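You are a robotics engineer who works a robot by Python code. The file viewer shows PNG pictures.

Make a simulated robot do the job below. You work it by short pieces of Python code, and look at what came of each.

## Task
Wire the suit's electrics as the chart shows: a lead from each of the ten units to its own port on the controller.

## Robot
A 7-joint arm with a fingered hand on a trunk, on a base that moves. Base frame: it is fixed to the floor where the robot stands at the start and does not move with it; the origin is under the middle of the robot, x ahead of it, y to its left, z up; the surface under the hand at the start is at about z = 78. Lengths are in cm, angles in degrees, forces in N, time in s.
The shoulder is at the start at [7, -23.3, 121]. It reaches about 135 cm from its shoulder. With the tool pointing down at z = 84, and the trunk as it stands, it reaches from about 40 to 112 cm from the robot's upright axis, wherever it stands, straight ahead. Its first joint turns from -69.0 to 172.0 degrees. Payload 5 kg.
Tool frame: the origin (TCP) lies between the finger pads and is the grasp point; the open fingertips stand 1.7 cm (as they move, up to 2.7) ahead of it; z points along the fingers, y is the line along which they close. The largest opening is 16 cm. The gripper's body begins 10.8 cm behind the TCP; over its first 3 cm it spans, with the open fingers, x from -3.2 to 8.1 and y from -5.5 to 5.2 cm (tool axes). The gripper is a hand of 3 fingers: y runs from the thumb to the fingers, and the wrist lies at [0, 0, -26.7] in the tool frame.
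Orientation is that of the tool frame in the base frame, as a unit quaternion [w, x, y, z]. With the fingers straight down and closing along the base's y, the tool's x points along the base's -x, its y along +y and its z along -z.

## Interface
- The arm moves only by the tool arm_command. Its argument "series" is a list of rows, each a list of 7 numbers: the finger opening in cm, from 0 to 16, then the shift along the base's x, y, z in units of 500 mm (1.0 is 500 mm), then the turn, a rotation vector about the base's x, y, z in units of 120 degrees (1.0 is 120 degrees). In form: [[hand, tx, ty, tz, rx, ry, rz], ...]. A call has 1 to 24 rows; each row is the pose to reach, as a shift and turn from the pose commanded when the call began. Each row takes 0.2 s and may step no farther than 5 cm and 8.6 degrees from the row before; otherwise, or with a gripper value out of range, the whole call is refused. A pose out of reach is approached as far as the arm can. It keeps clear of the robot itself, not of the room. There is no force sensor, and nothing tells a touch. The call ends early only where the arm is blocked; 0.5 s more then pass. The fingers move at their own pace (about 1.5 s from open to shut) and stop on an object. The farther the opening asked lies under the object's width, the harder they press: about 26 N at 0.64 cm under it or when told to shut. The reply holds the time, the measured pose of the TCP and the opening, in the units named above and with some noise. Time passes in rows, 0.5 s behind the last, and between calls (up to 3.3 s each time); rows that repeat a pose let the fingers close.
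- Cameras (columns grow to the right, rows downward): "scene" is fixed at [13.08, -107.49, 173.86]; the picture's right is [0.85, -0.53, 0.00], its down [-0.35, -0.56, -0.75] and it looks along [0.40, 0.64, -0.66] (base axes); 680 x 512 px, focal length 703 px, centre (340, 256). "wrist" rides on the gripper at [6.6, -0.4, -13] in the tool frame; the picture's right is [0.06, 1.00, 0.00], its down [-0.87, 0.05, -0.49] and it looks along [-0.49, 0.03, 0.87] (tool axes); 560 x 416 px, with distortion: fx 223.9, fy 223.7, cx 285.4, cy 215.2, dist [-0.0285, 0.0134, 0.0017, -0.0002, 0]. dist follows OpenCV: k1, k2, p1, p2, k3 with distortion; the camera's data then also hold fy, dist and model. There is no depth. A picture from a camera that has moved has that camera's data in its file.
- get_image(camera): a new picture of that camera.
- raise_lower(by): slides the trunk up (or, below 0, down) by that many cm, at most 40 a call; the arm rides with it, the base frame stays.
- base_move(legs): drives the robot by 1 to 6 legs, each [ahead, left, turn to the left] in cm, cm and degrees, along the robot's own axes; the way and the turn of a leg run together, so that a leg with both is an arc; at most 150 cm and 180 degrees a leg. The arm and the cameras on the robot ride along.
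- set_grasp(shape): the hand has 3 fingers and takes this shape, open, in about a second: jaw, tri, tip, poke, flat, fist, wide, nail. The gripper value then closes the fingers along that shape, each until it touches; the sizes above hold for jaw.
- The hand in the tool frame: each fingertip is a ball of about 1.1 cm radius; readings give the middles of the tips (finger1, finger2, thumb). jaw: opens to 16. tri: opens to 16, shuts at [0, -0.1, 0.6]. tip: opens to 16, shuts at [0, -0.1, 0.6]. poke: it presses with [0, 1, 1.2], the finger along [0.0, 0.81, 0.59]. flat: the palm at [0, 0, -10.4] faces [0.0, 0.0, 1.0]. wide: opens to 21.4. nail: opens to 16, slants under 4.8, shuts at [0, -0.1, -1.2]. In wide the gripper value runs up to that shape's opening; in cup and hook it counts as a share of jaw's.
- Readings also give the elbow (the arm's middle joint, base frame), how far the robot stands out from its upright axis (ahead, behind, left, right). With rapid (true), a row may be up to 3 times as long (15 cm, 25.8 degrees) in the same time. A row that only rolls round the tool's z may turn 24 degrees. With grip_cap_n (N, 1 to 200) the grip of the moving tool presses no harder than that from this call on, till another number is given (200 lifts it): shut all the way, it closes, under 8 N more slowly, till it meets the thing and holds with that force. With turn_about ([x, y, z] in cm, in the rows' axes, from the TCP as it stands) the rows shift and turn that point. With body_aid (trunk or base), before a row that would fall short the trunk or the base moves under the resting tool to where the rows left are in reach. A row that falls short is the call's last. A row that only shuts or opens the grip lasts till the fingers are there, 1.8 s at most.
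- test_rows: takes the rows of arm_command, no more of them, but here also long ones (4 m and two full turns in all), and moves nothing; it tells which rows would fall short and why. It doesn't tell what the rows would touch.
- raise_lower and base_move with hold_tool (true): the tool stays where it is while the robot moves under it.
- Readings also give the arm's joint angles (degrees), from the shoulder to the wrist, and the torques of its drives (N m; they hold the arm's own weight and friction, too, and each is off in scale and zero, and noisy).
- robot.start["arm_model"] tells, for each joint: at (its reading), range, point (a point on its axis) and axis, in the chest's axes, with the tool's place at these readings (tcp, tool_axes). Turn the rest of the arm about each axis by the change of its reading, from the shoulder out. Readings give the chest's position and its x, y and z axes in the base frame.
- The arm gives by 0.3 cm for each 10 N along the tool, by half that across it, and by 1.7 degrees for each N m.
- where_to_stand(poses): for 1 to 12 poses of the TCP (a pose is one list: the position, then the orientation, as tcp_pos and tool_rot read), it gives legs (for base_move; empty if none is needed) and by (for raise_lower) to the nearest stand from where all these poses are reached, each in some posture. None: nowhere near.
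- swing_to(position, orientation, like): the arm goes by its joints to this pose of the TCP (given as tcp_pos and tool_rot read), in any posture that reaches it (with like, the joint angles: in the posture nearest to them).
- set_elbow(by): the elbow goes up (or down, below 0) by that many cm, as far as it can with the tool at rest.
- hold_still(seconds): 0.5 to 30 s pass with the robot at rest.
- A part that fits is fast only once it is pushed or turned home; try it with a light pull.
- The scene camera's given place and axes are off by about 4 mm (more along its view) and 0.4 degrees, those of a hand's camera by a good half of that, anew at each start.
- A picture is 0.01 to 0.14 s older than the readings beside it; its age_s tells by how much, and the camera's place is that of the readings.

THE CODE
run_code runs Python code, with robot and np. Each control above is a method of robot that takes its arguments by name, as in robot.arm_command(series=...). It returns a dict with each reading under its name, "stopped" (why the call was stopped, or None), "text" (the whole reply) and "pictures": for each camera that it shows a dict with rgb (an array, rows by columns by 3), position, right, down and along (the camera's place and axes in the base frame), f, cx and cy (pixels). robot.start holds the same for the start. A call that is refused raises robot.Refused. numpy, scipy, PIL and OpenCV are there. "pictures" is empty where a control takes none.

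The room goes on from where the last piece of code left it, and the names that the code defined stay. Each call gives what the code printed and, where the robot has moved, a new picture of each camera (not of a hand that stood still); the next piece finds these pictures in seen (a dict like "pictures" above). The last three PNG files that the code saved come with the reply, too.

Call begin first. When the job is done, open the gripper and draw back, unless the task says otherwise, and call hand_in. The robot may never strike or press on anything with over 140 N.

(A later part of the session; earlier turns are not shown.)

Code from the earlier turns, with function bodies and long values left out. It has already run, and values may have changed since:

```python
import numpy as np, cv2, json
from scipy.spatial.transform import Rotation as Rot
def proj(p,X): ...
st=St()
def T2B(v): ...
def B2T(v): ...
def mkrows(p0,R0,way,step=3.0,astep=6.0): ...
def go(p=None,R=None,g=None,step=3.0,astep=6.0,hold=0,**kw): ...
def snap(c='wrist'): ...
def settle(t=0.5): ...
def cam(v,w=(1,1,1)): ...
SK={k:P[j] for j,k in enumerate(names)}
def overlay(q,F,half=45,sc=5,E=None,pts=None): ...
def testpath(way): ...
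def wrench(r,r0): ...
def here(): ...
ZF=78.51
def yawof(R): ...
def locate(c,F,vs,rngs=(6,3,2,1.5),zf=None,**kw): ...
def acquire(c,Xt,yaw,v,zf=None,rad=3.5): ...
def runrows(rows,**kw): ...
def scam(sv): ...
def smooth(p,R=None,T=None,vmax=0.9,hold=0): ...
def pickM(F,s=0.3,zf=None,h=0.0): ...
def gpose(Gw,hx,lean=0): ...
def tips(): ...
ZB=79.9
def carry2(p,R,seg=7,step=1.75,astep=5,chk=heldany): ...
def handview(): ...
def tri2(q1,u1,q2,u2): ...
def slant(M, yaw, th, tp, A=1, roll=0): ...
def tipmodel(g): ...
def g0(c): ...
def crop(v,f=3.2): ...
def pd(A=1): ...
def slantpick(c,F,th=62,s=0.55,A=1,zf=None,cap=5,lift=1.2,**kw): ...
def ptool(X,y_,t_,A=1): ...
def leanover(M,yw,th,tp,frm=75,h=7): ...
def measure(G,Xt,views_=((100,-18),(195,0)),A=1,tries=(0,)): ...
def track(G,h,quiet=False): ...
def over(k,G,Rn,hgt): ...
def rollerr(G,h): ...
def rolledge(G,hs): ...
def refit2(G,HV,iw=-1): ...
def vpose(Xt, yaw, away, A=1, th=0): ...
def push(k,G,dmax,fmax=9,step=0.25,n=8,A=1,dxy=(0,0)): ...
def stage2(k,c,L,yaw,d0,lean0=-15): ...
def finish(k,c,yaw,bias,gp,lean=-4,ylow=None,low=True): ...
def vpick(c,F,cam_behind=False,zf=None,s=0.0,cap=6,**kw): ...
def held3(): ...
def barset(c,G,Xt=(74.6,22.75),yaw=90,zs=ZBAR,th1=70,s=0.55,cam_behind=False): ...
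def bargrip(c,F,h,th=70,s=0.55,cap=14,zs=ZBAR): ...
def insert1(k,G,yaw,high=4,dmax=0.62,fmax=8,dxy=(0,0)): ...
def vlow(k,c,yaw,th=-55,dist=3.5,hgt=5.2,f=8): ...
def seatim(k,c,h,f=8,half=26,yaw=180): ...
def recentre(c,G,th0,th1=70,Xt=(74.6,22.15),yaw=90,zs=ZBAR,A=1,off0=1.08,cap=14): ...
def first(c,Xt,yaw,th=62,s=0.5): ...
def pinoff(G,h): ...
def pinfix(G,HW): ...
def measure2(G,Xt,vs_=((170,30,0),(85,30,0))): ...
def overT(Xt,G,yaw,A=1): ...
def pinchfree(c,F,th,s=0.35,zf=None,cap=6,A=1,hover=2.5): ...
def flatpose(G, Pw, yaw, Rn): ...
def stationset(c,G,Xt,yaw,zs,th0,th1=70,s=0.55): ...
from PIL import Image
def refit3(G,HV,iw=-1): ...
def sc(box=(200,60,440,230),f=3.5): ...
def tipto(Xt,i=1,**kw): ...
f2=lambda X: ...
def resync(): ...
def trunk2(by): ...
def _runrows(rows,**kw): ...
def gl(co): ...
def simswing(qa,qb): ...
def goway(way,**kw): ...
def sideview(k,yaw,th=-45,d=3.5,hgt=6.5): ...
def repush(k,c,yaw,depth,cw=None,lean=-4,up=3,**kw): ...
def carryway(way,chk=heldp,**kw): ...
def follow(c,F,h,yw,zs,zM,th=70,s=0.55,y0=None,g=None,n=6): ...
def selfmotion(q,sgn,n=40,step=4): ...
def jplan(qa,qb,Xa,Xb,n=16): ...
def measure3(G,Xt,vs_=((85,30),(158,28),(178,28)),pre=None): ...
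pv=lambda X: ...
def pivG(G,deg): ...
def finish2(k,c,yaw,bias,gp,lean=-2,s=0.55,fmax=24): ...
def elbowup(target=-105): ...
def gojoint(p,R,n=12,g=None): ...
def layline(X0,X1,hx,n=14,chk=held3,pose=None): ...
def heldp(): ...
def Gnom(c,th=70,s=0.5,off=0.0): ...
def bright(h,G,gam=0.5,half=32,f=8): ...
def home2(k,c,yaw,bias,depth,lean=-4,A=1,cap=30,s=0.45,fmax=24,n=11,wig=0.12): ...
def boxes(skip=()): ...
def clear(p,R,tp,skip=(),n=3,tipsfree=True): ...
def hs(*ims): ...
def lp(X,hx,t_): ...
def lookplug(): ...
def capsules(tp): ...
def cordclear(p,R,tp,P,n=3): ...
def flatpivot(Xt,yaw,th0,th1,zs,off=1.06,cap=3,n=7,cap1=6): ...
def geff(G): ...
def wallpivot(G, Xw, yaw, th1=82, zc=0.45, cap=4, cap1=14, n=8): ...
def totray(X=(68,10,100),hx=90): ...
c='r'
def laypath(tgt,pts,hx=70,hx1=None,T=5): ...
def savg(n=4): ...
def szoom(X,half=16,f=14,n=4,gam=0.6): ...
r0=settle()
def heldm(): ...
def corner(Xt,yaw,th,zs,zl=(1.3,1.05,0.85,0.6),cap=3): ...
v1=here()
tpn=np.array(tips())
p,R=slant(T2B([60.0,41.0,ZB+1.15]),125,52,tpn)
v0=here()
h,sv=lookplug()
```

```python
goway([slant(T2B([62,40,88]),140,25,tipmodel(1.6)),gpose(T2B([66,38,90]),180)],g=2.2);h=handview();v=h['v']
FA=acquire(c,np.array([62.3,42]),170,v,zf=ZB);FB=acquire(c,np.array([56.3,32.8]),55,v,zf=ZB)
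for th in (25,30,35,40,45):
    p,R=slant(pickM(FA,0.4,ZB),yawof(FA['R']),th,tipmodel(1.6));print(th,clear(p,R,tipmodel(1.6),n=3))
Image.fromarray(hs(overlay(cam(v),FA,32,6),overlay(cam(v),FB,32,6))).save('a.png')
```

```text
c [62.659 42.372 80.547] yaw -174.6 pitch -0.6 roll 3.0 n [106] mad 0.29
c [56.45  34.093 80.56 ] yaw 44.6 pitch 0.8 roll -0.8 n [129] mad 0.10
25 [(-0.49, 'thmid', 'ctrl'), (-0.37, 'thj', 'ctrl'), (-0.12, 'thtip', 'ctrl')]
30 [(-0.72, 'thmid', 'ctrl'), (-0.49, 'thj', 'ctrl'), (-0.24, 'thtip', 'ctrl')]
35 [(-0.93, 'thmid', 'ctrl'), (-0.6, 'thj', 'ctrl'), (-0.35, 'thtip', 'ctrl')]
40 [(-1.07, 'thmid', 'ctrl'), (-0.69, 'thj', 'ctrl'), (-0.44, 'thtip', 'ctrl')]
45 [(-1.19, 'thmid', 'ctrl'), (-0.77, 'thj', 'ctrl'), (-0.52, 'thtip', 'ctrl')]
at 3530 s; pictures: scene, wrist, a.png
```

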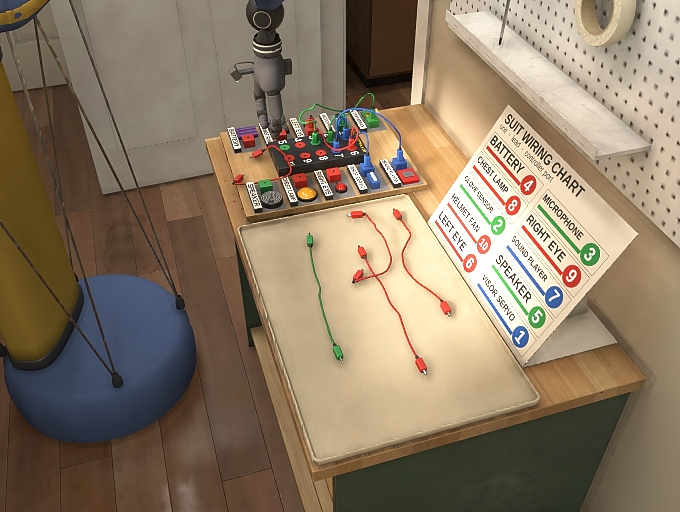

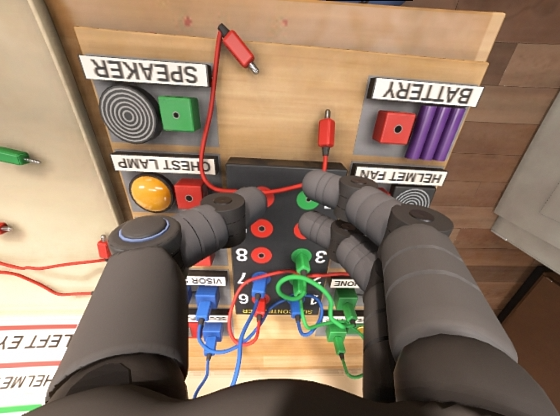

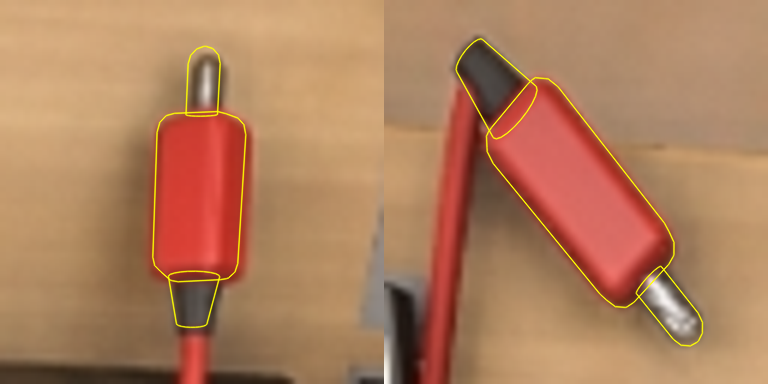

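```python
for th in (-20,-10,0,10,20):
    p,R=slant(pickM(FA,0.2,ZB),yawof(FA['R']),th,tipmodel(1.6));print(th,clear(p,R,tipmodel(1.6),n=3))
for th in (30,40,50,62):
    p,R=slant(pickM(FB,0.4,ZB),yawof(FB['R']),th,tipmodel(1.6));print(th,clear(p,R,tipmodel(1.6),n=4),testpath([(p+[0,0,5],R)]))
```

```text
-20 [(0.39, 'f2j', 'blk_battery'), (0.4, 'f1j', 'board'), (0.54, 'f2mid', 'blk_battery')]
-10 [(0.43, 'f2j', 'blk_battery'), (0.58, 'f2mid', 'blk_battery'), (0.68, 'f2tip', 'blk_battery')]
0 [(0.46, 'f2j', 'blk_battery'), (0.58, 'thj', 'ctrl'), (0.61, 'f2mid', 'blk_battery')]
10 [(0.25, 'thj', 'ctrl'), (0.34, 'thmid', 'ctrl'), (0.47, 'f2j', 'blk_battery')]
20 [(-0.11, 'thmid', 'ctrl'), (-0.04, 'thj', 'ctrl'), (0.21, 'thtip', 'ctrl')]
30 [(0.29, 'f2tip', 'bar58'), (0.58, 'f2j', 'bar58'), (0.73, 'f2mid', 'bar58'), (1.23, 'f2j', 'blk_speaker')] True
40 [(0.16, 'f2tip', 'bar58'), (0.44, 'f2j', 'bar58'), (0.59, 'f2mid', 'bar58'), (1.31, 'f2j', 'blk_speaker')] True
50 [(0.03, 'f2tip', 'bar58'), (0.27, 'f2j', 'bar58'), (0.42, 'f2mid', 'bar58'), (1.42, 'f2j', 'blk_speaker')] True
62 [(-0.15, 'f2tip', 'bar58'), (0.01, 'f2j', 'bar58'), (0.16, 'f2mid', 'bar58'), (1.21, 'f2j', 'board')] True
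at 3530 s; pictures: scene, wrist
```

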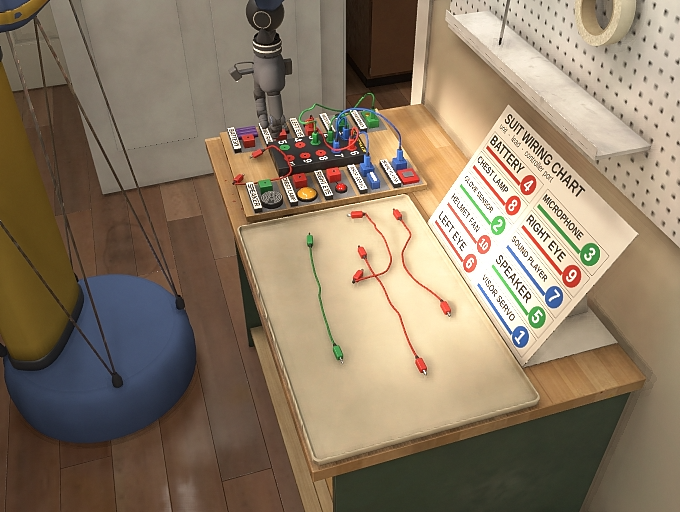

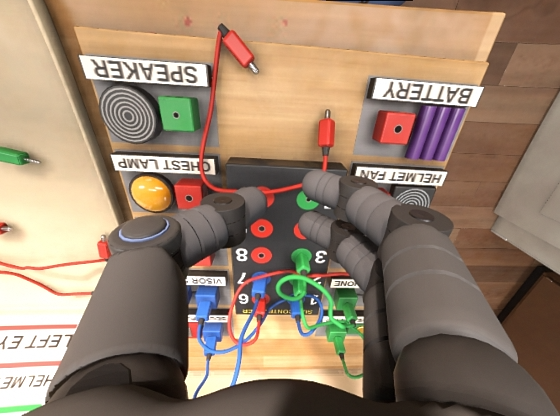

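```python
FA=locate(c,FA,[v],rngs=(3,2,1.5),zf=ZB,sz=0.5,sp=20,sr=10)
p,R=gpose(pickM(FA,0,ZB),yawof(FA['R']));print(clear(p,R,tipmodel(1.92),n=3))
G,L=vpick(c,FA,zf=ZB,sz=0.5,sp=20,sr=10)
Image.fromarray(np.hstack([crop(v) for v in L])).save('a.png')
```

```text
c [62.61  42.287 81.188] yaw -176.5 pitch -11.3 roll 12.9 n [107] mad 0.09
[(0.51, 'f1j', 'blk_battery'), (0.58, 'f2j', 'blk_battery'), (0.65, 'f2tip', 'ctrl')]
c [62.596 42.237 81.427] yaw -179.1 pitch -21.8 roll 30.0 n [127] mad 0.07
Fz 8.0 [[1.47, 1.36, 0.51], [-1.58, 1.36, 0.52], [-0.02, -1.7, 0.31]]
[[1.43, 1.26, 0.58], [-1.46, 1.2, 0.56], [0.03, -1.53, 0.43]]
at 3538 s; pictures: scene, wrist, a.png
```

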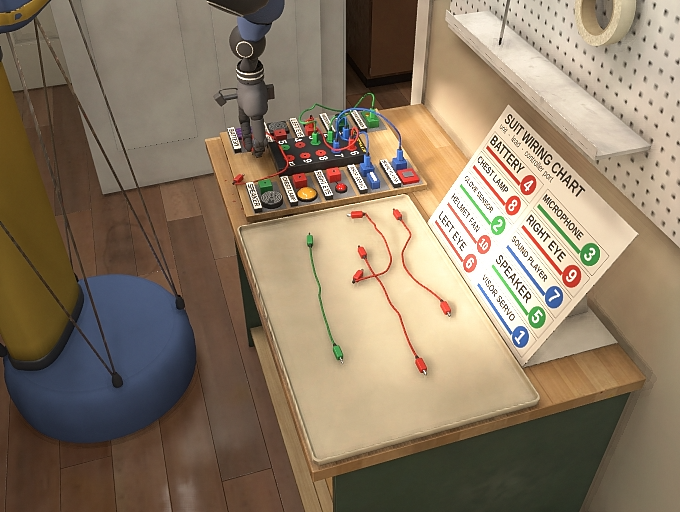

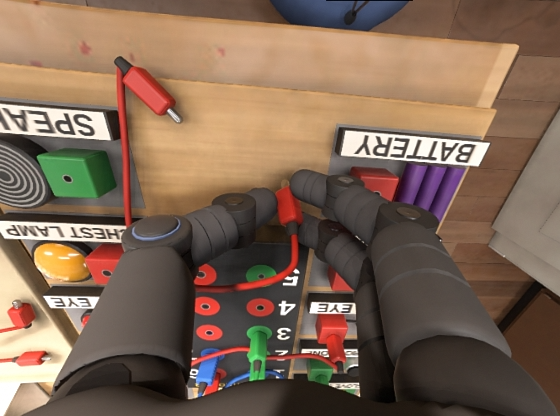

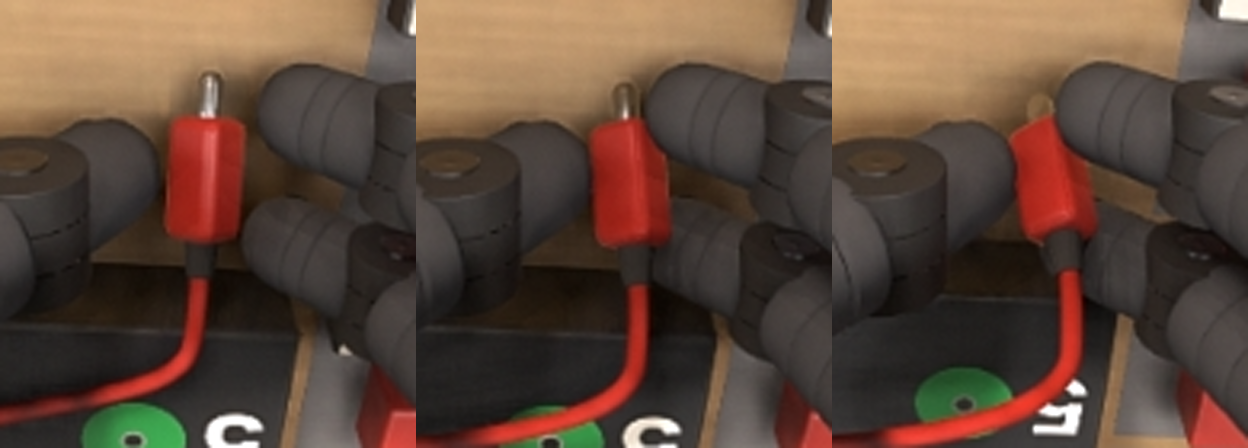

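```python
for X,hx in (([63,40,87],175),([64,32,94],150),([63.5,28,101],120)):
    carry2(*gpose(T2B(X),hx),step=1.3,chk=held3);print(tips())
v=here();Image.fromarray(hs(crop(v),sc((200,60,340,230),4))).save('a.png')
```

```text
[[1.43, 1.26, 0.58], [-1.57, 1.17, 0.39], [0.03, -1.53, 0.43]]
[[1.43, 1.26, 0.58], [-1.5, 1.06, 0.52], [0.03, -1.53, 0.43]]
[[1.43, 1.26, 0.58], [-1.5, 1.06, 0.52], [0.03, -1.53, 0.43]]
at 3545 s; pictures: scene, wrist, a.png
```

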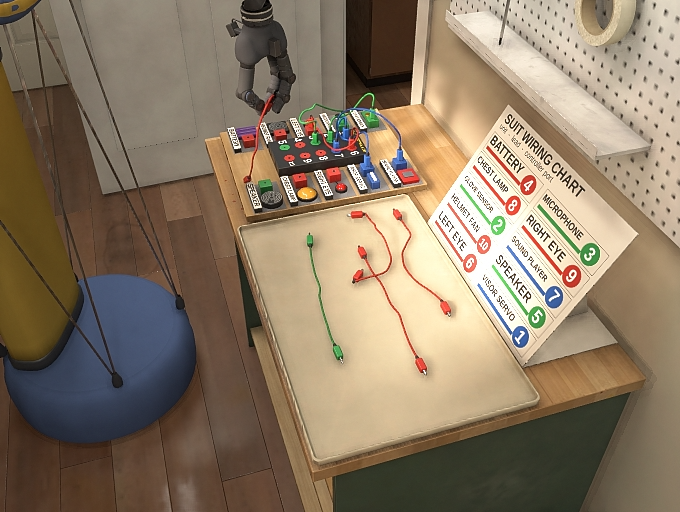

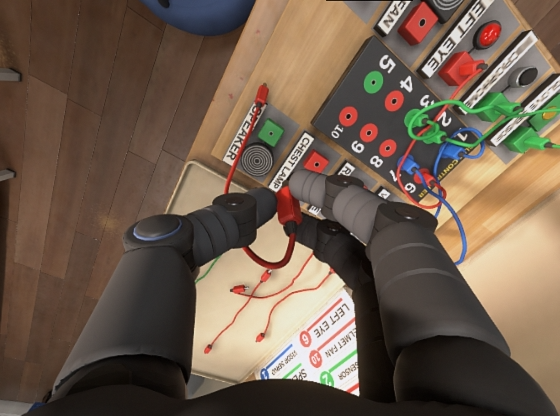

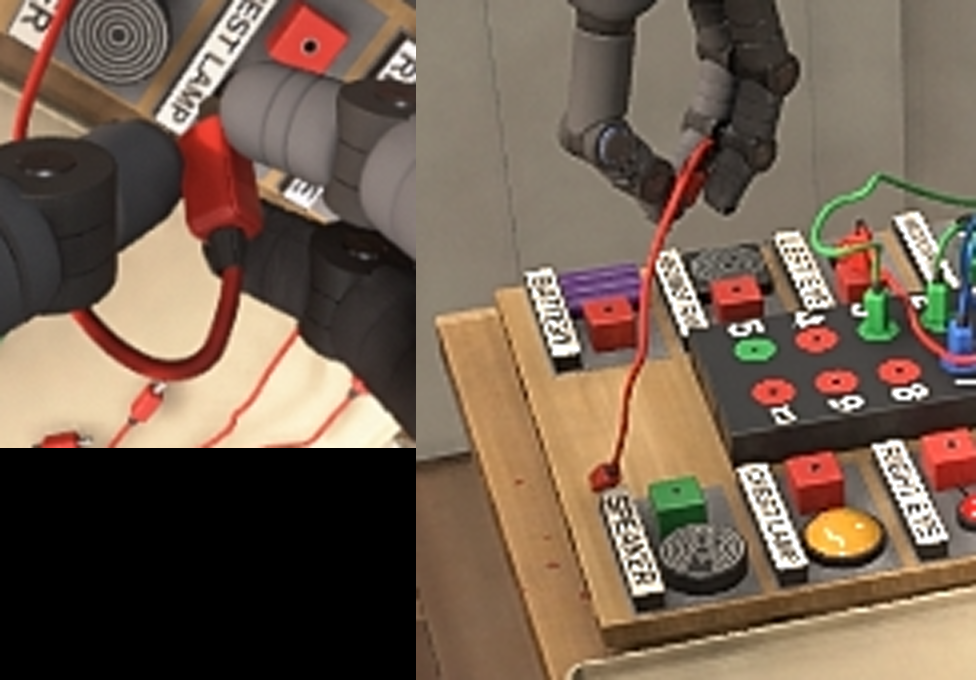

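```python
carry2(*gpose(T2B([62.5,29,108.5]),100),step=1.2,chk=held3);print(tips())
assert testpath([gpose(T2B([62,-17,106]),90)])
carry2(*gpose(T2B([62,10,108]),92),step=1.5,chk=held3);carry2(*gpose(T2B([61.5,-17,105.5]),90),step=1.5,chk=held3);print(tips())
go(hold=4);s0=sc((200,100,440,420),2)
layline([61.5,-17,104.5],[60.8,3,82],90)
v=here();print(tips());Image.fromarray(hs(crop(v),s0)).save('a.png')
```

```text
[[1.43, 1.3, 0.77], [-1.58, 1.0, 0.4], [0.0, -1.52, 0.48]]
[[1.5, 1.2, 0.74], [-1.51, 1.03, 0.51], [0.0, -1.52, 0.48]]
[[1.54, 1.24, 0.6], [-1.53, 0.97, 0.53], [0.0, -1.52, 0.48]]
at 3566 s; pictures: scene, wrist, a.png
```

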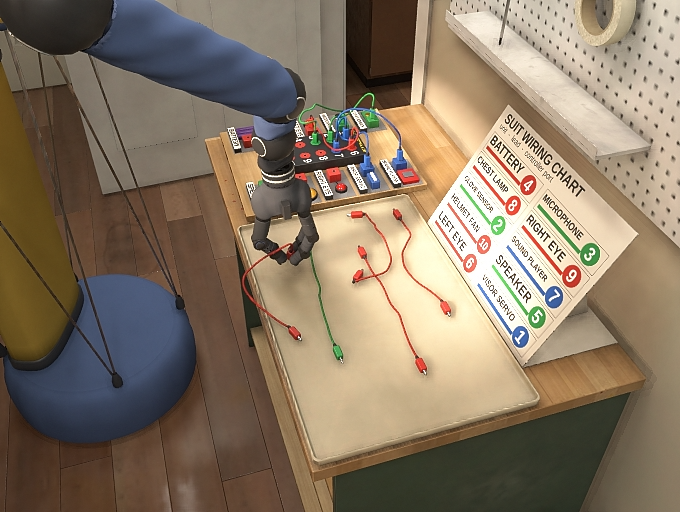

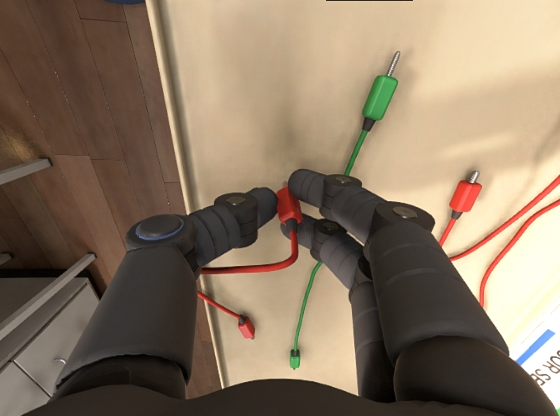

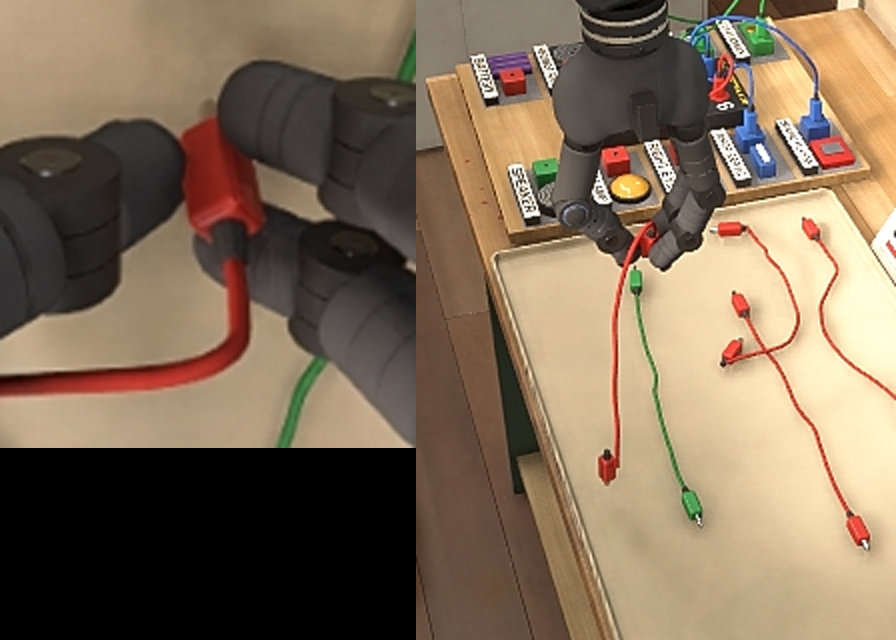

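```python
carry2(*gpose(T2B([61.5,13.5,81.5]),90),step=1.2,chk=held3);carry2(*gpose(T2B([61.5,12.0,80.6]),90),step=0.6,chk=held3)
r0=settle();go(*gpose(T2B([61.5,11.8,ZF+1.35]),90),step=0.3,hold=1);print(wrench(settle(),r0).round(1),tips())
go(g=2.4,hold=3);go(st.p+[0,0,3],step=1);go(*gpose(T2B([61.5,5,88]),90),hold=1)
```

```text
[-0.   0.6  6.3] [[1.54, 1.24, 0.6], [-1.49, 0.87, 0.45], [0.0, -1.52, 0.48]]
at 3576 s; pictures: scene, wrist
```

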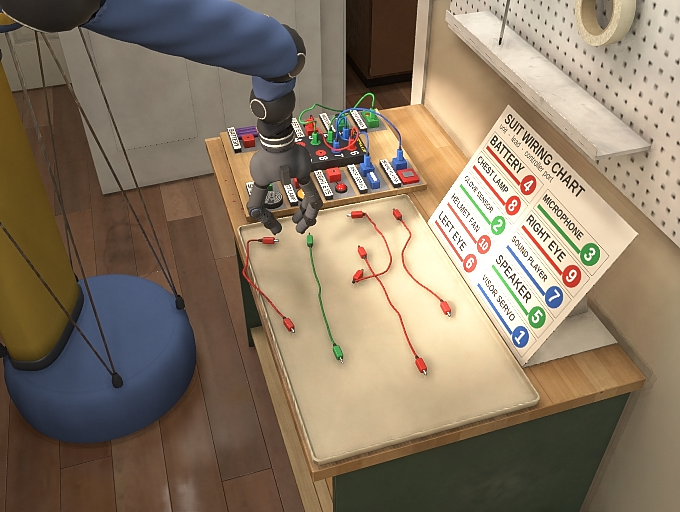

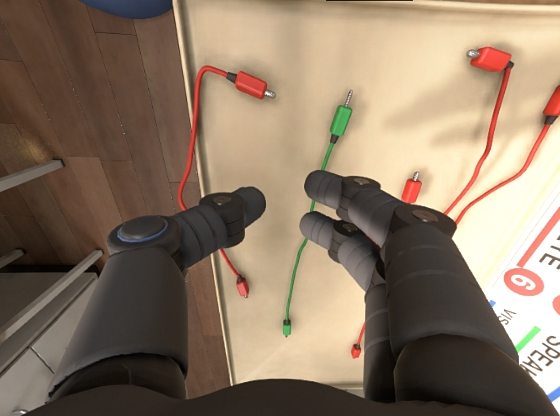

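```python
v=here();F=acquire(c,np.array([59,11.5]),-10,v)
print(st.last['joint angles'])
M=pickM(F,0.35);yw=yawof(F['R']);tp=tipmodel(1.6)
for th in (35,50,62):
    print(th,testpath([slant(M+[0,0,7],y_,t_,tp) for y_,t_ in ((60,20),(30,th),(yw,th))]+[slant(M,yw,th,tp)]),
      testpath([slant(M+[0,0,7],y_,t_,tp) for y_,t_ in ((150,0),(220,0),(290,10),(yw+360,20),(yw+360,th))]+[slant(M,yw,th,tp)]))
```

```text
c [58.758 12.134 79.168] yaw -15.8 pitch 0.8 roll -0.8 n [122] mad 0.21
[86.0, 50.0, -121.2, 108.2, -56.0, -14.4, 125.3]
would fall short: row 3, 4 (row 3: joint 5, 7 at its end (1 is at the shoulder); short by 0.3 cm and 89.0 degrees; another posture of the arm reaches the last pose; with body_aid the robot looks for a place from which the rows are in reach)
fingertips at the last pose, as now bent (base frame): [[61.1, -6.3, 81.2], [58.5, -5.9, 79.6], [60.9, -1.7, 79.4]]
35 True False
would fall short: row 3, 4 (row 3: joint 5, 7 at its end (1 is at the shoulder); short by 0.3 cm and 89.0 degrees; another posture of the arm reaches the last pose; with body_aid the robot looks for a place from which the rows are in reach)
fingertips at the last pose, as now bent (base frame): [[60.6, -6.0, 81.8], [58.5, -5.9, 79.6], [60.9, -1.7, 79.4]]
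50 True False
would fall short: row 3, 4 (row 3: joint 5, 7 at its end (1 is at the shoulder); short by 0.3 cm and 89.0 degrees; another posture of the arm reaches the last pose; with body_aid the robot looks for a place from which the rows are in reach)
fingertips at the last pose, as now bent (base frame): [[60.2, -5.8, 82.1], [58.5, -5.9, 79.6], [60.9, -1.7, 79.4]]
62 True False
at 3577 s; pictures: scene, wrist
```

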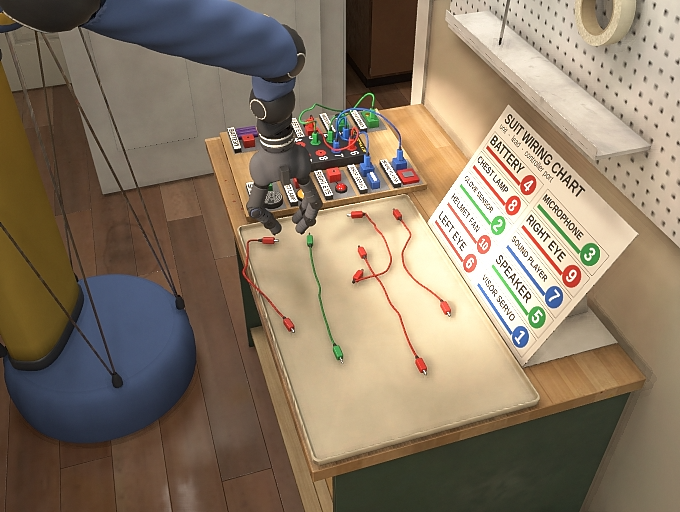

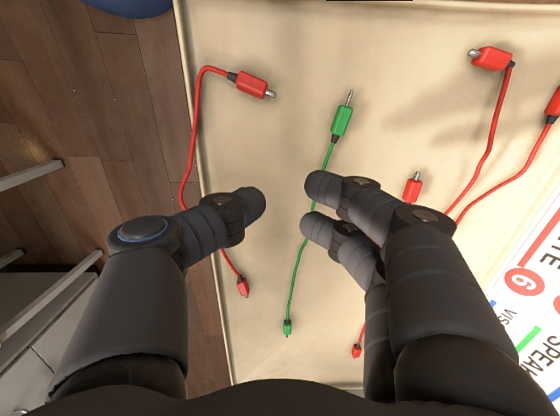

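```python
_boxes0=boxes
def boxes(skip=()):
    return _boxes0(skip)+[('rimN',[52.7,-41,77],[54.2,19,80.0]),('rimL',[52.7,17.7,77],[92.5,19,80.0]),('rimF',[91.3,-41,77],[92.8,19,80.0])]
for th in (40,50,56,62):
    print(th,clear(*slant(M,yw,th,tp),tp,n=3))
for y_,t_ in ((60,20),(30,45),(yw,50)):
    p,R=slant(M+[0,0,7],y_,t_,tp);assert testpath([(p,R)]);go(p,R,g=1.6);print(st.last['joint angles'],B2T(np.array(st.last['elbow'])) if 'elbow' in st.last else st.last.keys())
```

```text
40 [(0.22, 'thmid', 'rimL'), (0.25, 'thj', 'rimL'), (0.5, 'thtip', 'rimL')]
50 [(-0.18, 'thmid', 'rimL'), (0.12, 'thj', 'rimL'), (0.37, 'thtip', 'rimL')]
56 [(-0.47, 'thmid', 'rimL'), (0.07, 'thj', 'rimL'), (0.09, 'thprox', 'rimL')]
62 [(-0.74, 'thmid', 'rimL'), (-0.45, 'thprox', 'rimL'), (-0.37, 'thprox', 'rimN')]
[77.8, 58.8, -117.1, 114.2, -38.9, -11.6, 125.2] [ 24.152 -20.56  144.03 ]
[61.5, 69.6, -114.2, 117.6, -0.1, -15.1, 128.7] [ 11.621 -21.295 140.   ]
[45.1, 58.6, -112.1, 123.5, 47.8, -57.2, 125.0] [ 15.887 -17.378 128.39 ]
at 3582 s; pictures: scene, wrist
```

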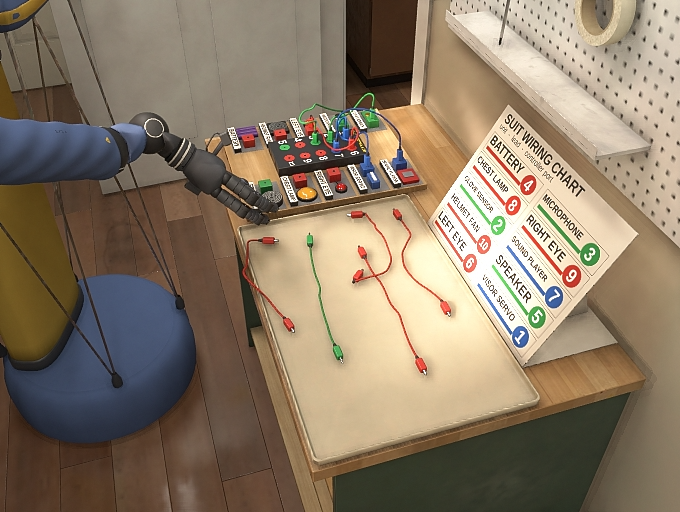

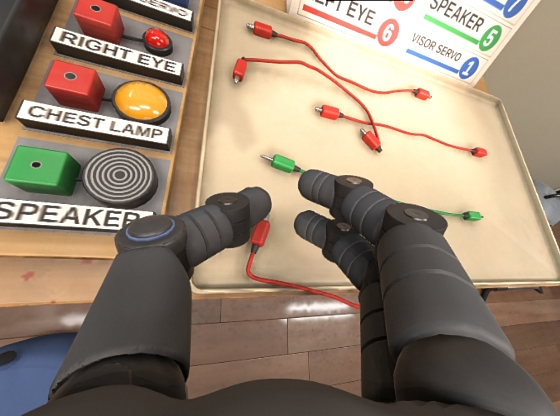

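```python
v=here();F=locate(c,F,[v],rngs=(4,3,2,1.5),sz=0.15,sp=6,sr=6)
G,L=slantpick(c,F,th=42,s=0.35,sz=0.15,sp=6,sr=6);G['n']=0;G['mad']=0
Image.fromarray(np.hstack([crop(v) for v in L])).save('a.png');print(geff(G))
```

```text
c [58.791 12.001 79.164] yaw -17.6 pitch 1.8 roll 4.2 n [64] mad 0.11
c [58.749 12.02  79.19 ] yaw -16.1 pitch 4.5 roll -0.9 n [87] mad 0.10
F [-2.5  2.5 13.6] h [2.71 1.13 1.25] [[1.55, 1.0, 0.4], [-1.53, 1.76, 0.63], [0.02, -0.97, 0.21]] 3.17
[[1.55, 1.15, 0.47], [-1.5, 1.38, 0.59], [-0.01, -1.43, 0.46]] 3.18
th_eff 37 yaw -2 s 0.19 off -0.30
at 3591 s; pictures: scene, wrist, a.png
```

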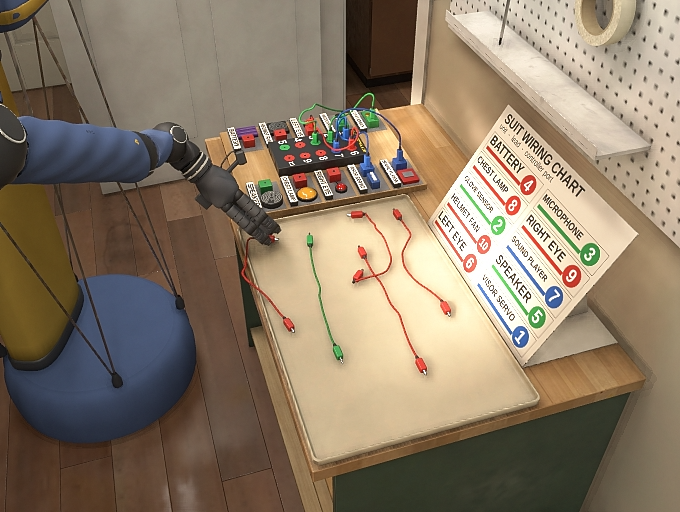

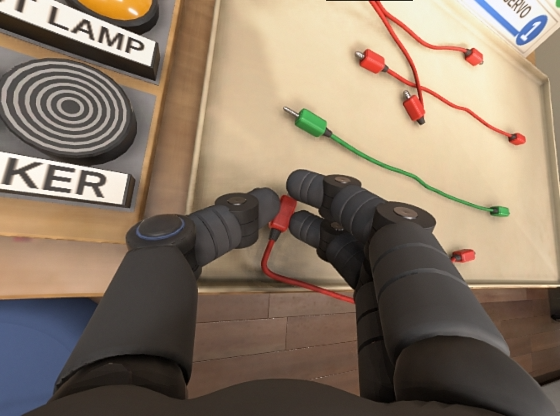

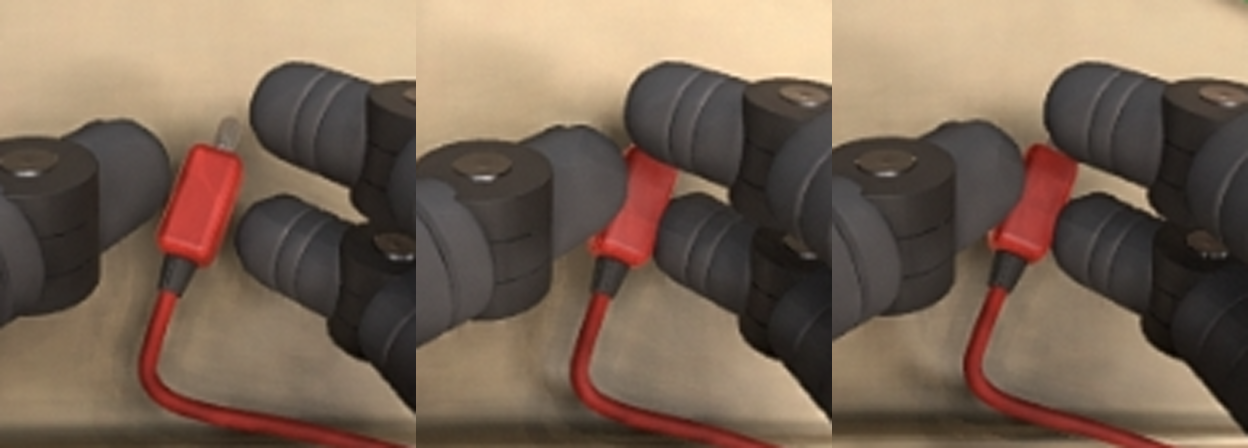

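```python
tpn=np.array(tips())
for X,y_ in (([61,12.5,83.5],10),([66,15.5,85],45),([72,20,86],80),([74.6,22.15,85.5],90)):
    p,R=slant(T2B(X),y_,45,tpn);assert testpath([(p,R)]);carry2(p,R,step=1.0,astep=4,chk=heldp);print('%.2f'%pd(),st.last['joint angles'])
G,im=recentre(c,G,42,70);Image.fromarray(im).save('a.png');print(geff(G))
```

```text
3.18 [54.5, 63.4, -112.6, 117.7, 12.5, -35.1, 130.4]
3.18 [66.6, 60.7, -114.8, 108.4, -7.2, -3.9, 118.9]
3.18 [76.9, 46.8, -119.6, 93.1, -22.6, 23.8, 101.7]
3.18 [78.4, 40.0, -121.2, 86.4, -26.5, 31.4, 95.8]
F [ 3.9  5.2 -1.9] tips h [3.08 0.67 0.73] 3.09
c [74.602 22.34  81.741] yaw 86.6 pitch -1.3 roll -0.2 n [28] mad 0.15
c [-0.74  0.1   0.69] ax [0.28 0.17 0.95] phi 16 x [ 0.48 -0.88  0.02] tip [-0.18  0.44  2.61] n [28] mad 0.15
[[1.57, 0.78, 0.39], [-1.45, 1.4, 0.61], [-0.14, -1.17, 0.34]] 2.90
th_eff 71 yaw 7 s 0.22 off -0.03
at 3608 s; pictures: scene, wrist, a.png
```

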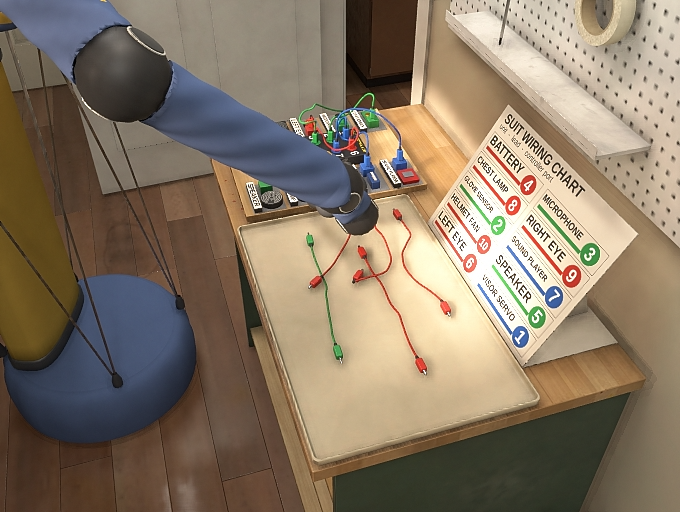

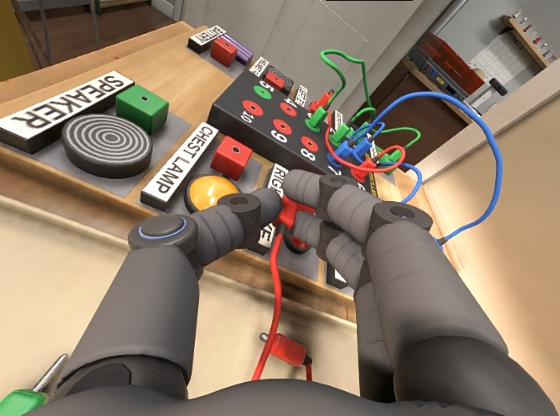

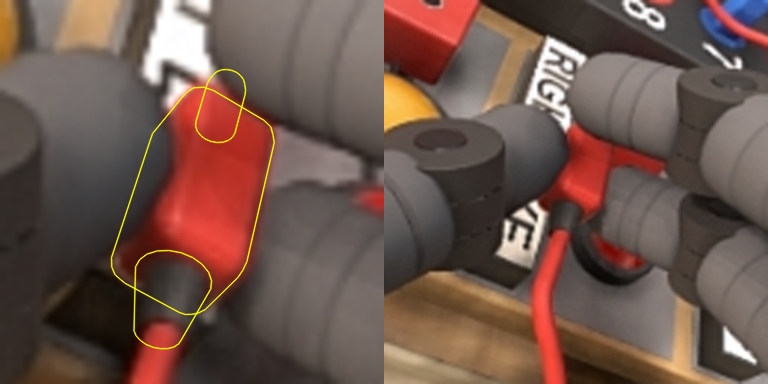

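```python
carryway([ptool([74,14,87],90,30)]);G=Gnom(c,68,0.25)
def m3im(G,HW,im):
    return np.vstack([im,np.hstack([cv2.resize(h_['s']['rgb'][int(u[1])-16:int(u[1])+16,int(u[0])-16:int(u[0])+16],(384,384),interpolation=cv2.INTER_CUBIC) for h_ in HW for u in [proj(h_['s'],G['p'])]]+[cv2.resize(crop(HW[-1]['v']),(384,384))])])
G,HW,im=measure3(G,[73,10.5,84.8]);print(geff(G),pd());Image.fromarray(m3im(G,HW,im)).save('a.png')
```

```text
[[1.51, 0.53, 0.49], [-1.47, 1.44, 0.77], [0.12, -1.15, 0.5]]
[[1.52, 0.74, 0.51], [-1.57, 1.37, 0.72], [0.12, -1.15, 0.5]]
[[1.52, 0.74, 0.51], [-1.57, 1.37, 0.72], [0.12, -1.15, 0.5]]
c [-0.72  0.21  0.88] ax [0.35 0.12 0.93] phi 21 x [ 0.55 -0.83 -0.1 ] tip [-0.01  0.46  2.77] n [57, 17, 37, 24] mad 0.16
c [-0.72  0.21  0.89] ax [0.34 0.12 0.93] phi 20 x [ 0.55 -0.83 -0.1 ] tip [-0.02  0.45  2.77] n [57, 17, 38, 24] mad 0.17
pin offsets [(np.float64(-0.01), 118), (np.float64(0.06), 101), (np.float64(0.0), 140)]
pinfix c [-0.74  0.19  0.89] ax [0.34 0.12 0.93] phi 20 x [ 0.55 -0.83 -0.1 ] tip [-0.04  0.43  2.78] n [57, 17, 38, 24] mad 0.17
th_eff 70 yaw -1 s 0.27 off -0.06 3.04218671353354
at 3622 s; pictures: scene, wrist, a.png
```

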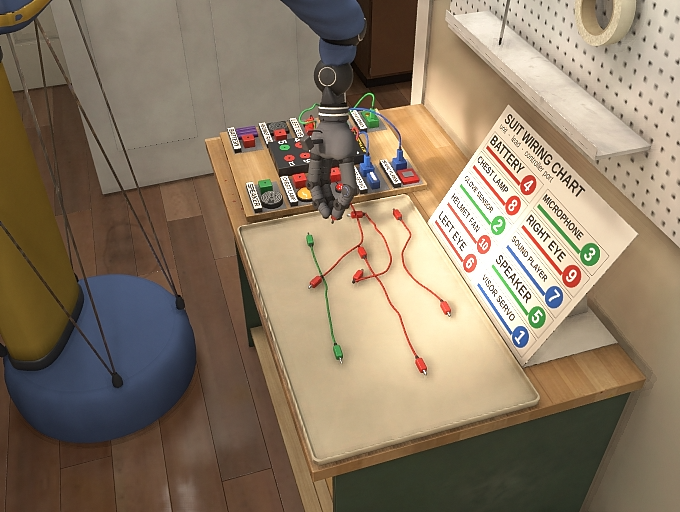

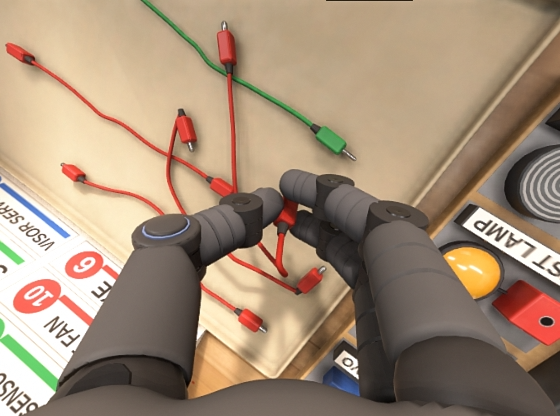

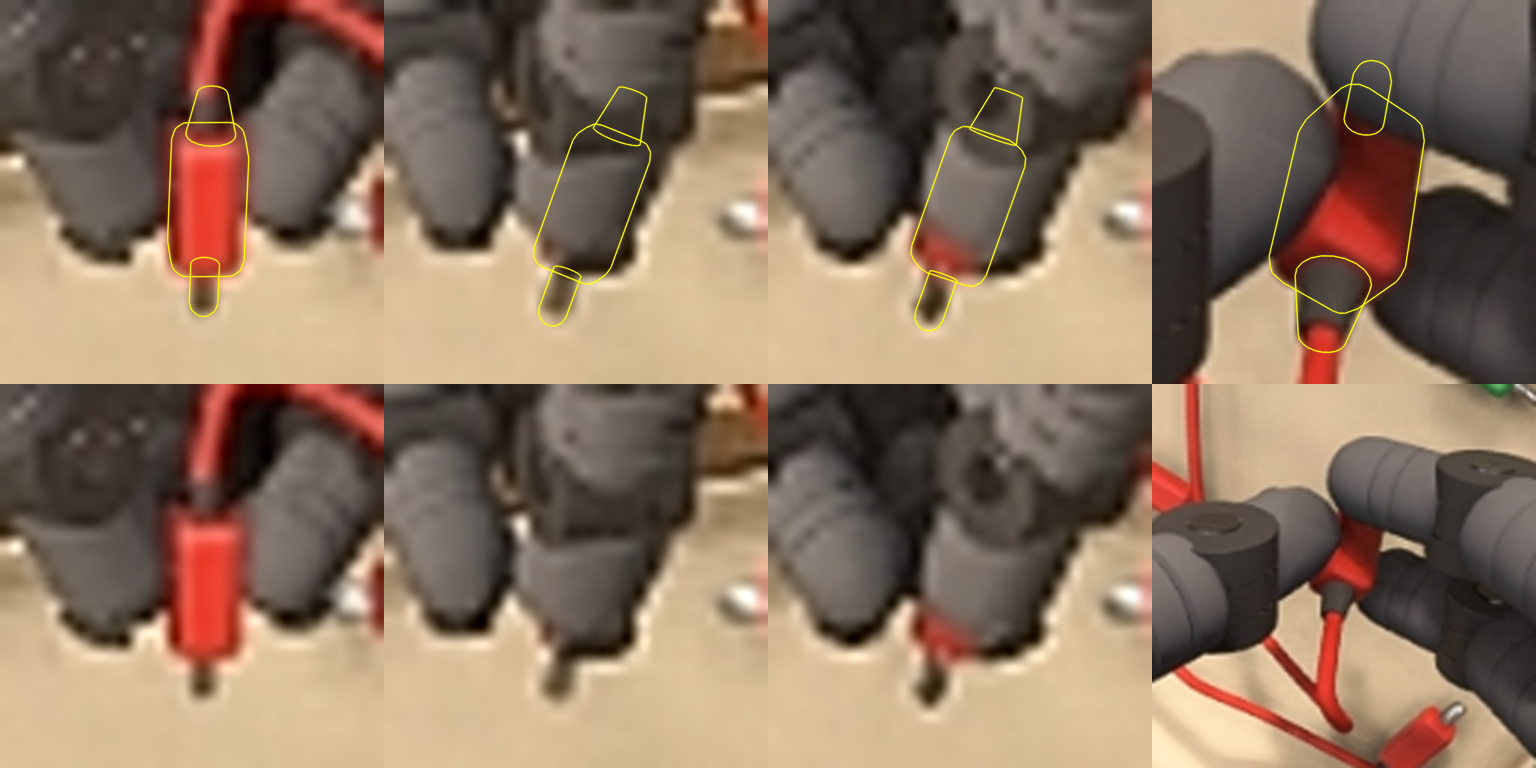

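```python
GA=G
carryway([ptool([68,8,94],100,5),ptool([65,3,102],70,5)])
smooth(*ptool([64.5,3,107.5],70,5),hold=3)
smooth(*ptool([63,5,110],70,5),hold=5);print(tips(),pd())
h=handview();sv=scam(snap('scene'))
```

```text
[[1.52, 0.59, 0.5], [-1.57, 1.37, 0.72], [-0.04, -1.12, 0.53]] 2.928668639501574
at 3635 s; pictures: scene, wrist
```

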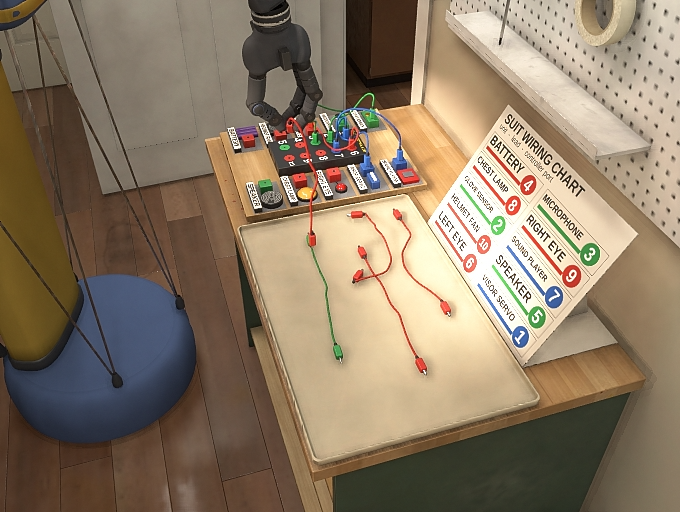

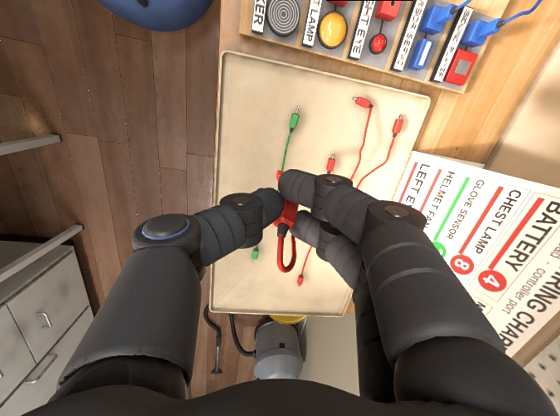

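```python
X,e=tri2(sv,(312.3,239),h['q'],(279.5,174));dB=B2T(X)-[63,5,110];print(B2T(X),e,dB)
tgt=np.array([56.9,39.3,ZB+2.3+2.5])-dB;print(tgt,testpath([ptool(tgt,70,5)]))
smooth(*ptool([tgt[0],22,111],70,5),vmax=1.3);smooth(*ptool([tgt[0],tgt[1],110],70,5),vmax=1.2);smooth(*ptool(tgt,70,5),hold=4)
h,sv=lookplug();print(pd())
```

```text
[65.526  1.271 86.653] 0.28367060802089455 [  2.526  -3.729 -23.347]
would fall short: row 1 (row 1: joint 5, 7 at its end (1 is at the shoulder); short by 3.7 cm and 1.0 degrees; the last pose is in reach with the trunk moved by -50.0 cm; with body_aid the robot looks for a place from which the rows are in reach)
fingertips at the last pose, as now bent (base frame): [[64.9, 29.0, 108.2], [65.3, 25.9, 108.0], [63.0, 27.8, 108.0]]
[ 54.374  43.029 108.047] False
STOP None err 3.208482327912862 0.9331627279255786
time: 3647.7
tcp_pos: [62.91, 23.01, 110.73]
tool_rot: [0.02, 0.751, 0.658, 0.053]
grip_width: 0.08
shape: tri
fingertips: [[1.52, 0.59, 0.5], [-1.57, 1.37, 0.72], [-0.01, -1.25, 0.53]]
joint angles: [86.7, 27.6, -96.3, 139.5, -83.6, -13.4, 173.6]
joint torques: [36.42, 3.52, 13.55, 2.21, 0.6, 0.37, 0.1]
elbow: [48.06, -18.72, 149.32]
out of reach, approached as far as the arm can: row 21 (row 21: joint 5, 7 at its end (1 is at the shoulder); short by 1.1 cm and 1.0 degrees)
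joints allow a turn about the tool's z of: [0.0, -340.0]
trunk travel left (down, up): [-92.1, 1.9]
robot x, y, heading: [26.62, 52.28, -35.0]
stands out: [67.4, 28.0, 28.0, 54.8]
chest position: [26.81, 51.89, 152.75]
chest axes: [[0.8187, -0.5743, -0.0041], [0.5743, 0.8187, 0.0028], [0.0017, -0.0046, 1.0]]
Traceback (most recent call last):
  File "code445", line 3, in <module>
    smooth(*ptool([tgt[0],22,111],70,5),vmax=1.3);smooth(*ptool([tgt[0],tgt[1],110],70,5),vmax=1.2);smooth(*ptool(tgt,70,5),hold=4)
                                                  ~~~~~~^^^^^^^^^^^^^^^^^^^^^^^^^^^^^^^^^^^^^^^^^^^
  File "code75", line 7, in smooth
    return runrows(rows+[rows[-1]]*hold)
  File "code55", line 17, in runrows
    return _runrows(rows,**kw)
  File "code298", line 9, in _runrows
    print('STOP',r['stopped'],'err',e,ea); print(r['text']); st.lost=(st.p.copy(),st.R.copy()); sync(r); raise RuntimeError('stopped')
                                                                                                         ^^^^^^^^^^^^^^^^^^^^^^^^^^^^^
RuntimeError: stopped
at 3648 s; pictures: scene, wrist
```

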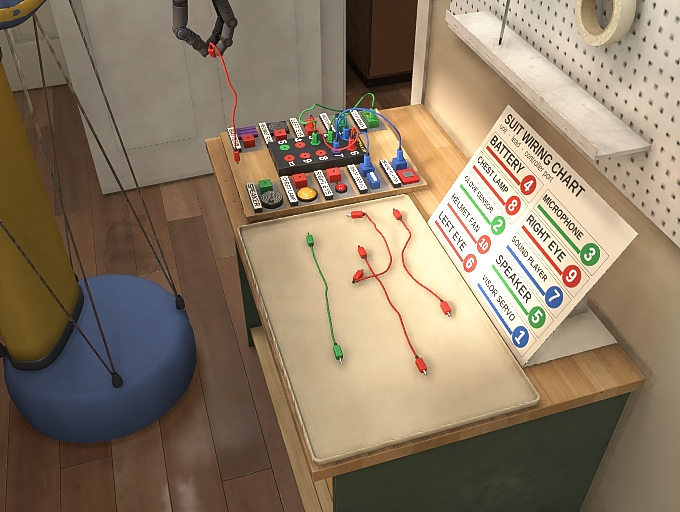

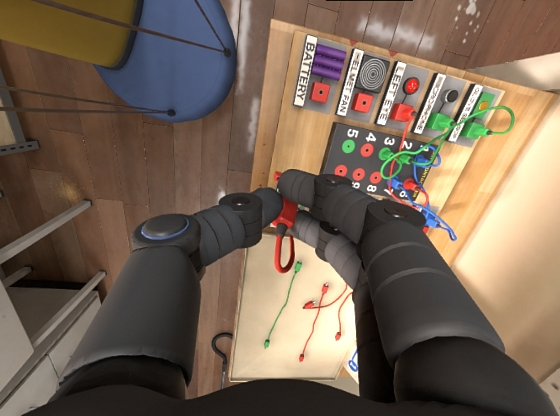

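```python
def rotd(d,deg): return Rot.from_euler('z',deg,degrees=True).apply(d)
for hx in (80,90,100,110):
    tg=np.array([56.9,39.3,ZB+2.3+2.5])-rotd(dB,hx-70)
    if testpath([ptool([tg[0],38,110],hx,5),ptool(tg,hx,5),ptool(tg-[0,0,3],hx,5)]): break
print(hx,tg);tgt=tg
smooth(*ptool([tgt[0],38,110],hx,5));smooth(*ptool(tgt,hx,5),hold=4)
h,sv=lookplug();print(pd(),st.last['joint angles'])
```

```text
80 [ 53.765  42.533 108.047]
3.05517593601416 [94.7, 19.7, -110.4, 138.4, -70.5, -16.5, 168.5]
at 3656 s; pictures: scene, wrist, a.png
```

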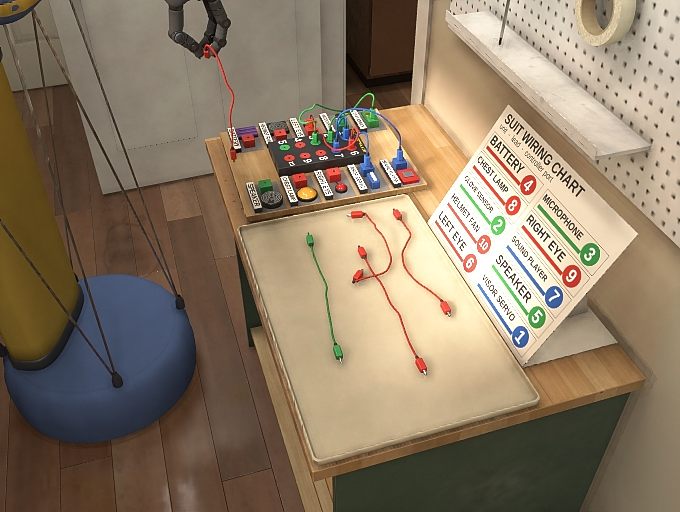

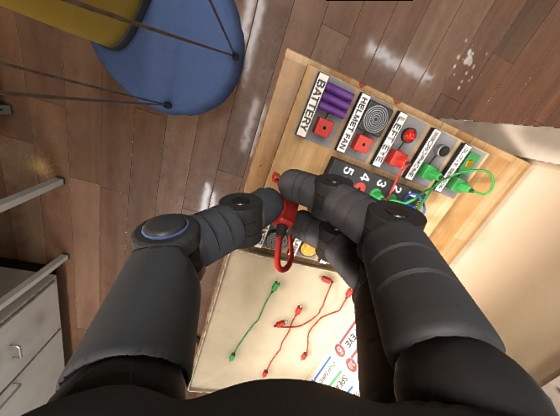

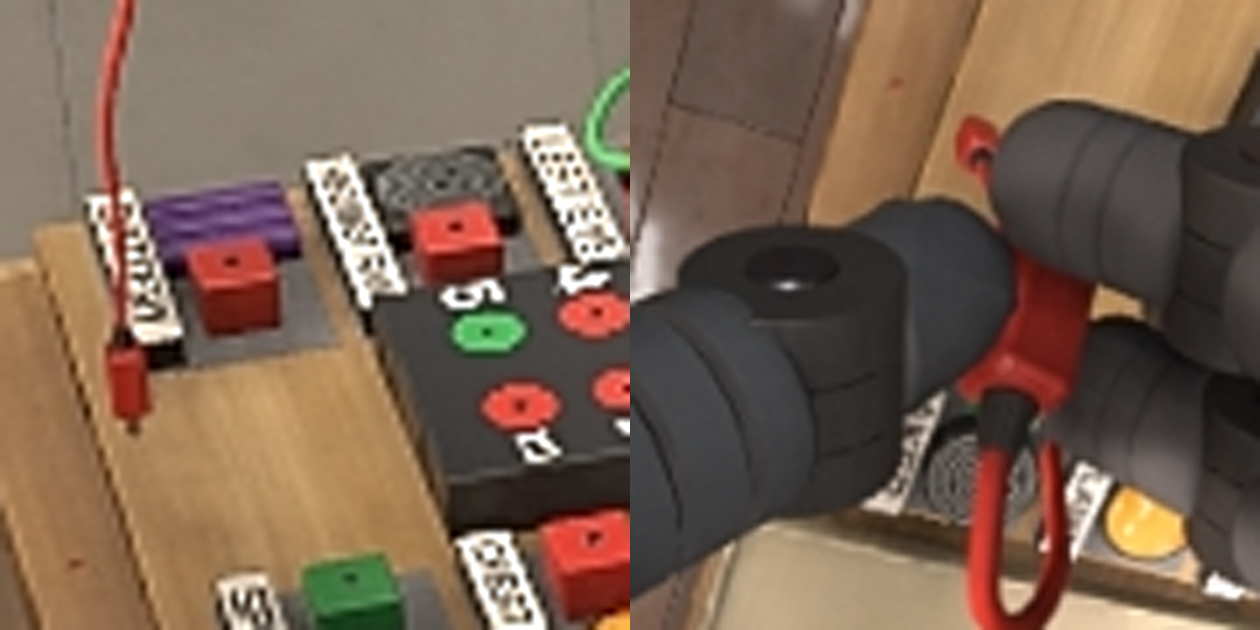

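```python
X,e=tri2(sv,(233.0,154.0),h['q'],(275.3,177.5));print(B2T(X),e)
d=np.array([56.9,39.5,ZB+2.3])-B2T(X);print(d)
smooth(*ptool(tgt+[d[0],d[1],0],hx,5),T=10,hold=3);t0=tgt+d
smooth(*ptool(t0-[0,0,0.15],hx,5),T=9)
rows=mkrows(st.p,st.R,[(*ptool(t0+d_,hx,5),0) for d_ in ([3,-0.3,-0.7],[6,-0.6,-2.3],[8.5,-0.9,-4.7],[11,-1.2,-8])],0.7,5);runrows(rows)
h,sv=lookplug();print(t0,pd())
```

```text
[56.473 38.311 84.631] 0.0629653425785731
[ 0.427  1.189 -2.431]
[ 54.192  43.722 105.616] 3.05517593601416
at 3666 s; pictures: scene, wrist, a.png
```

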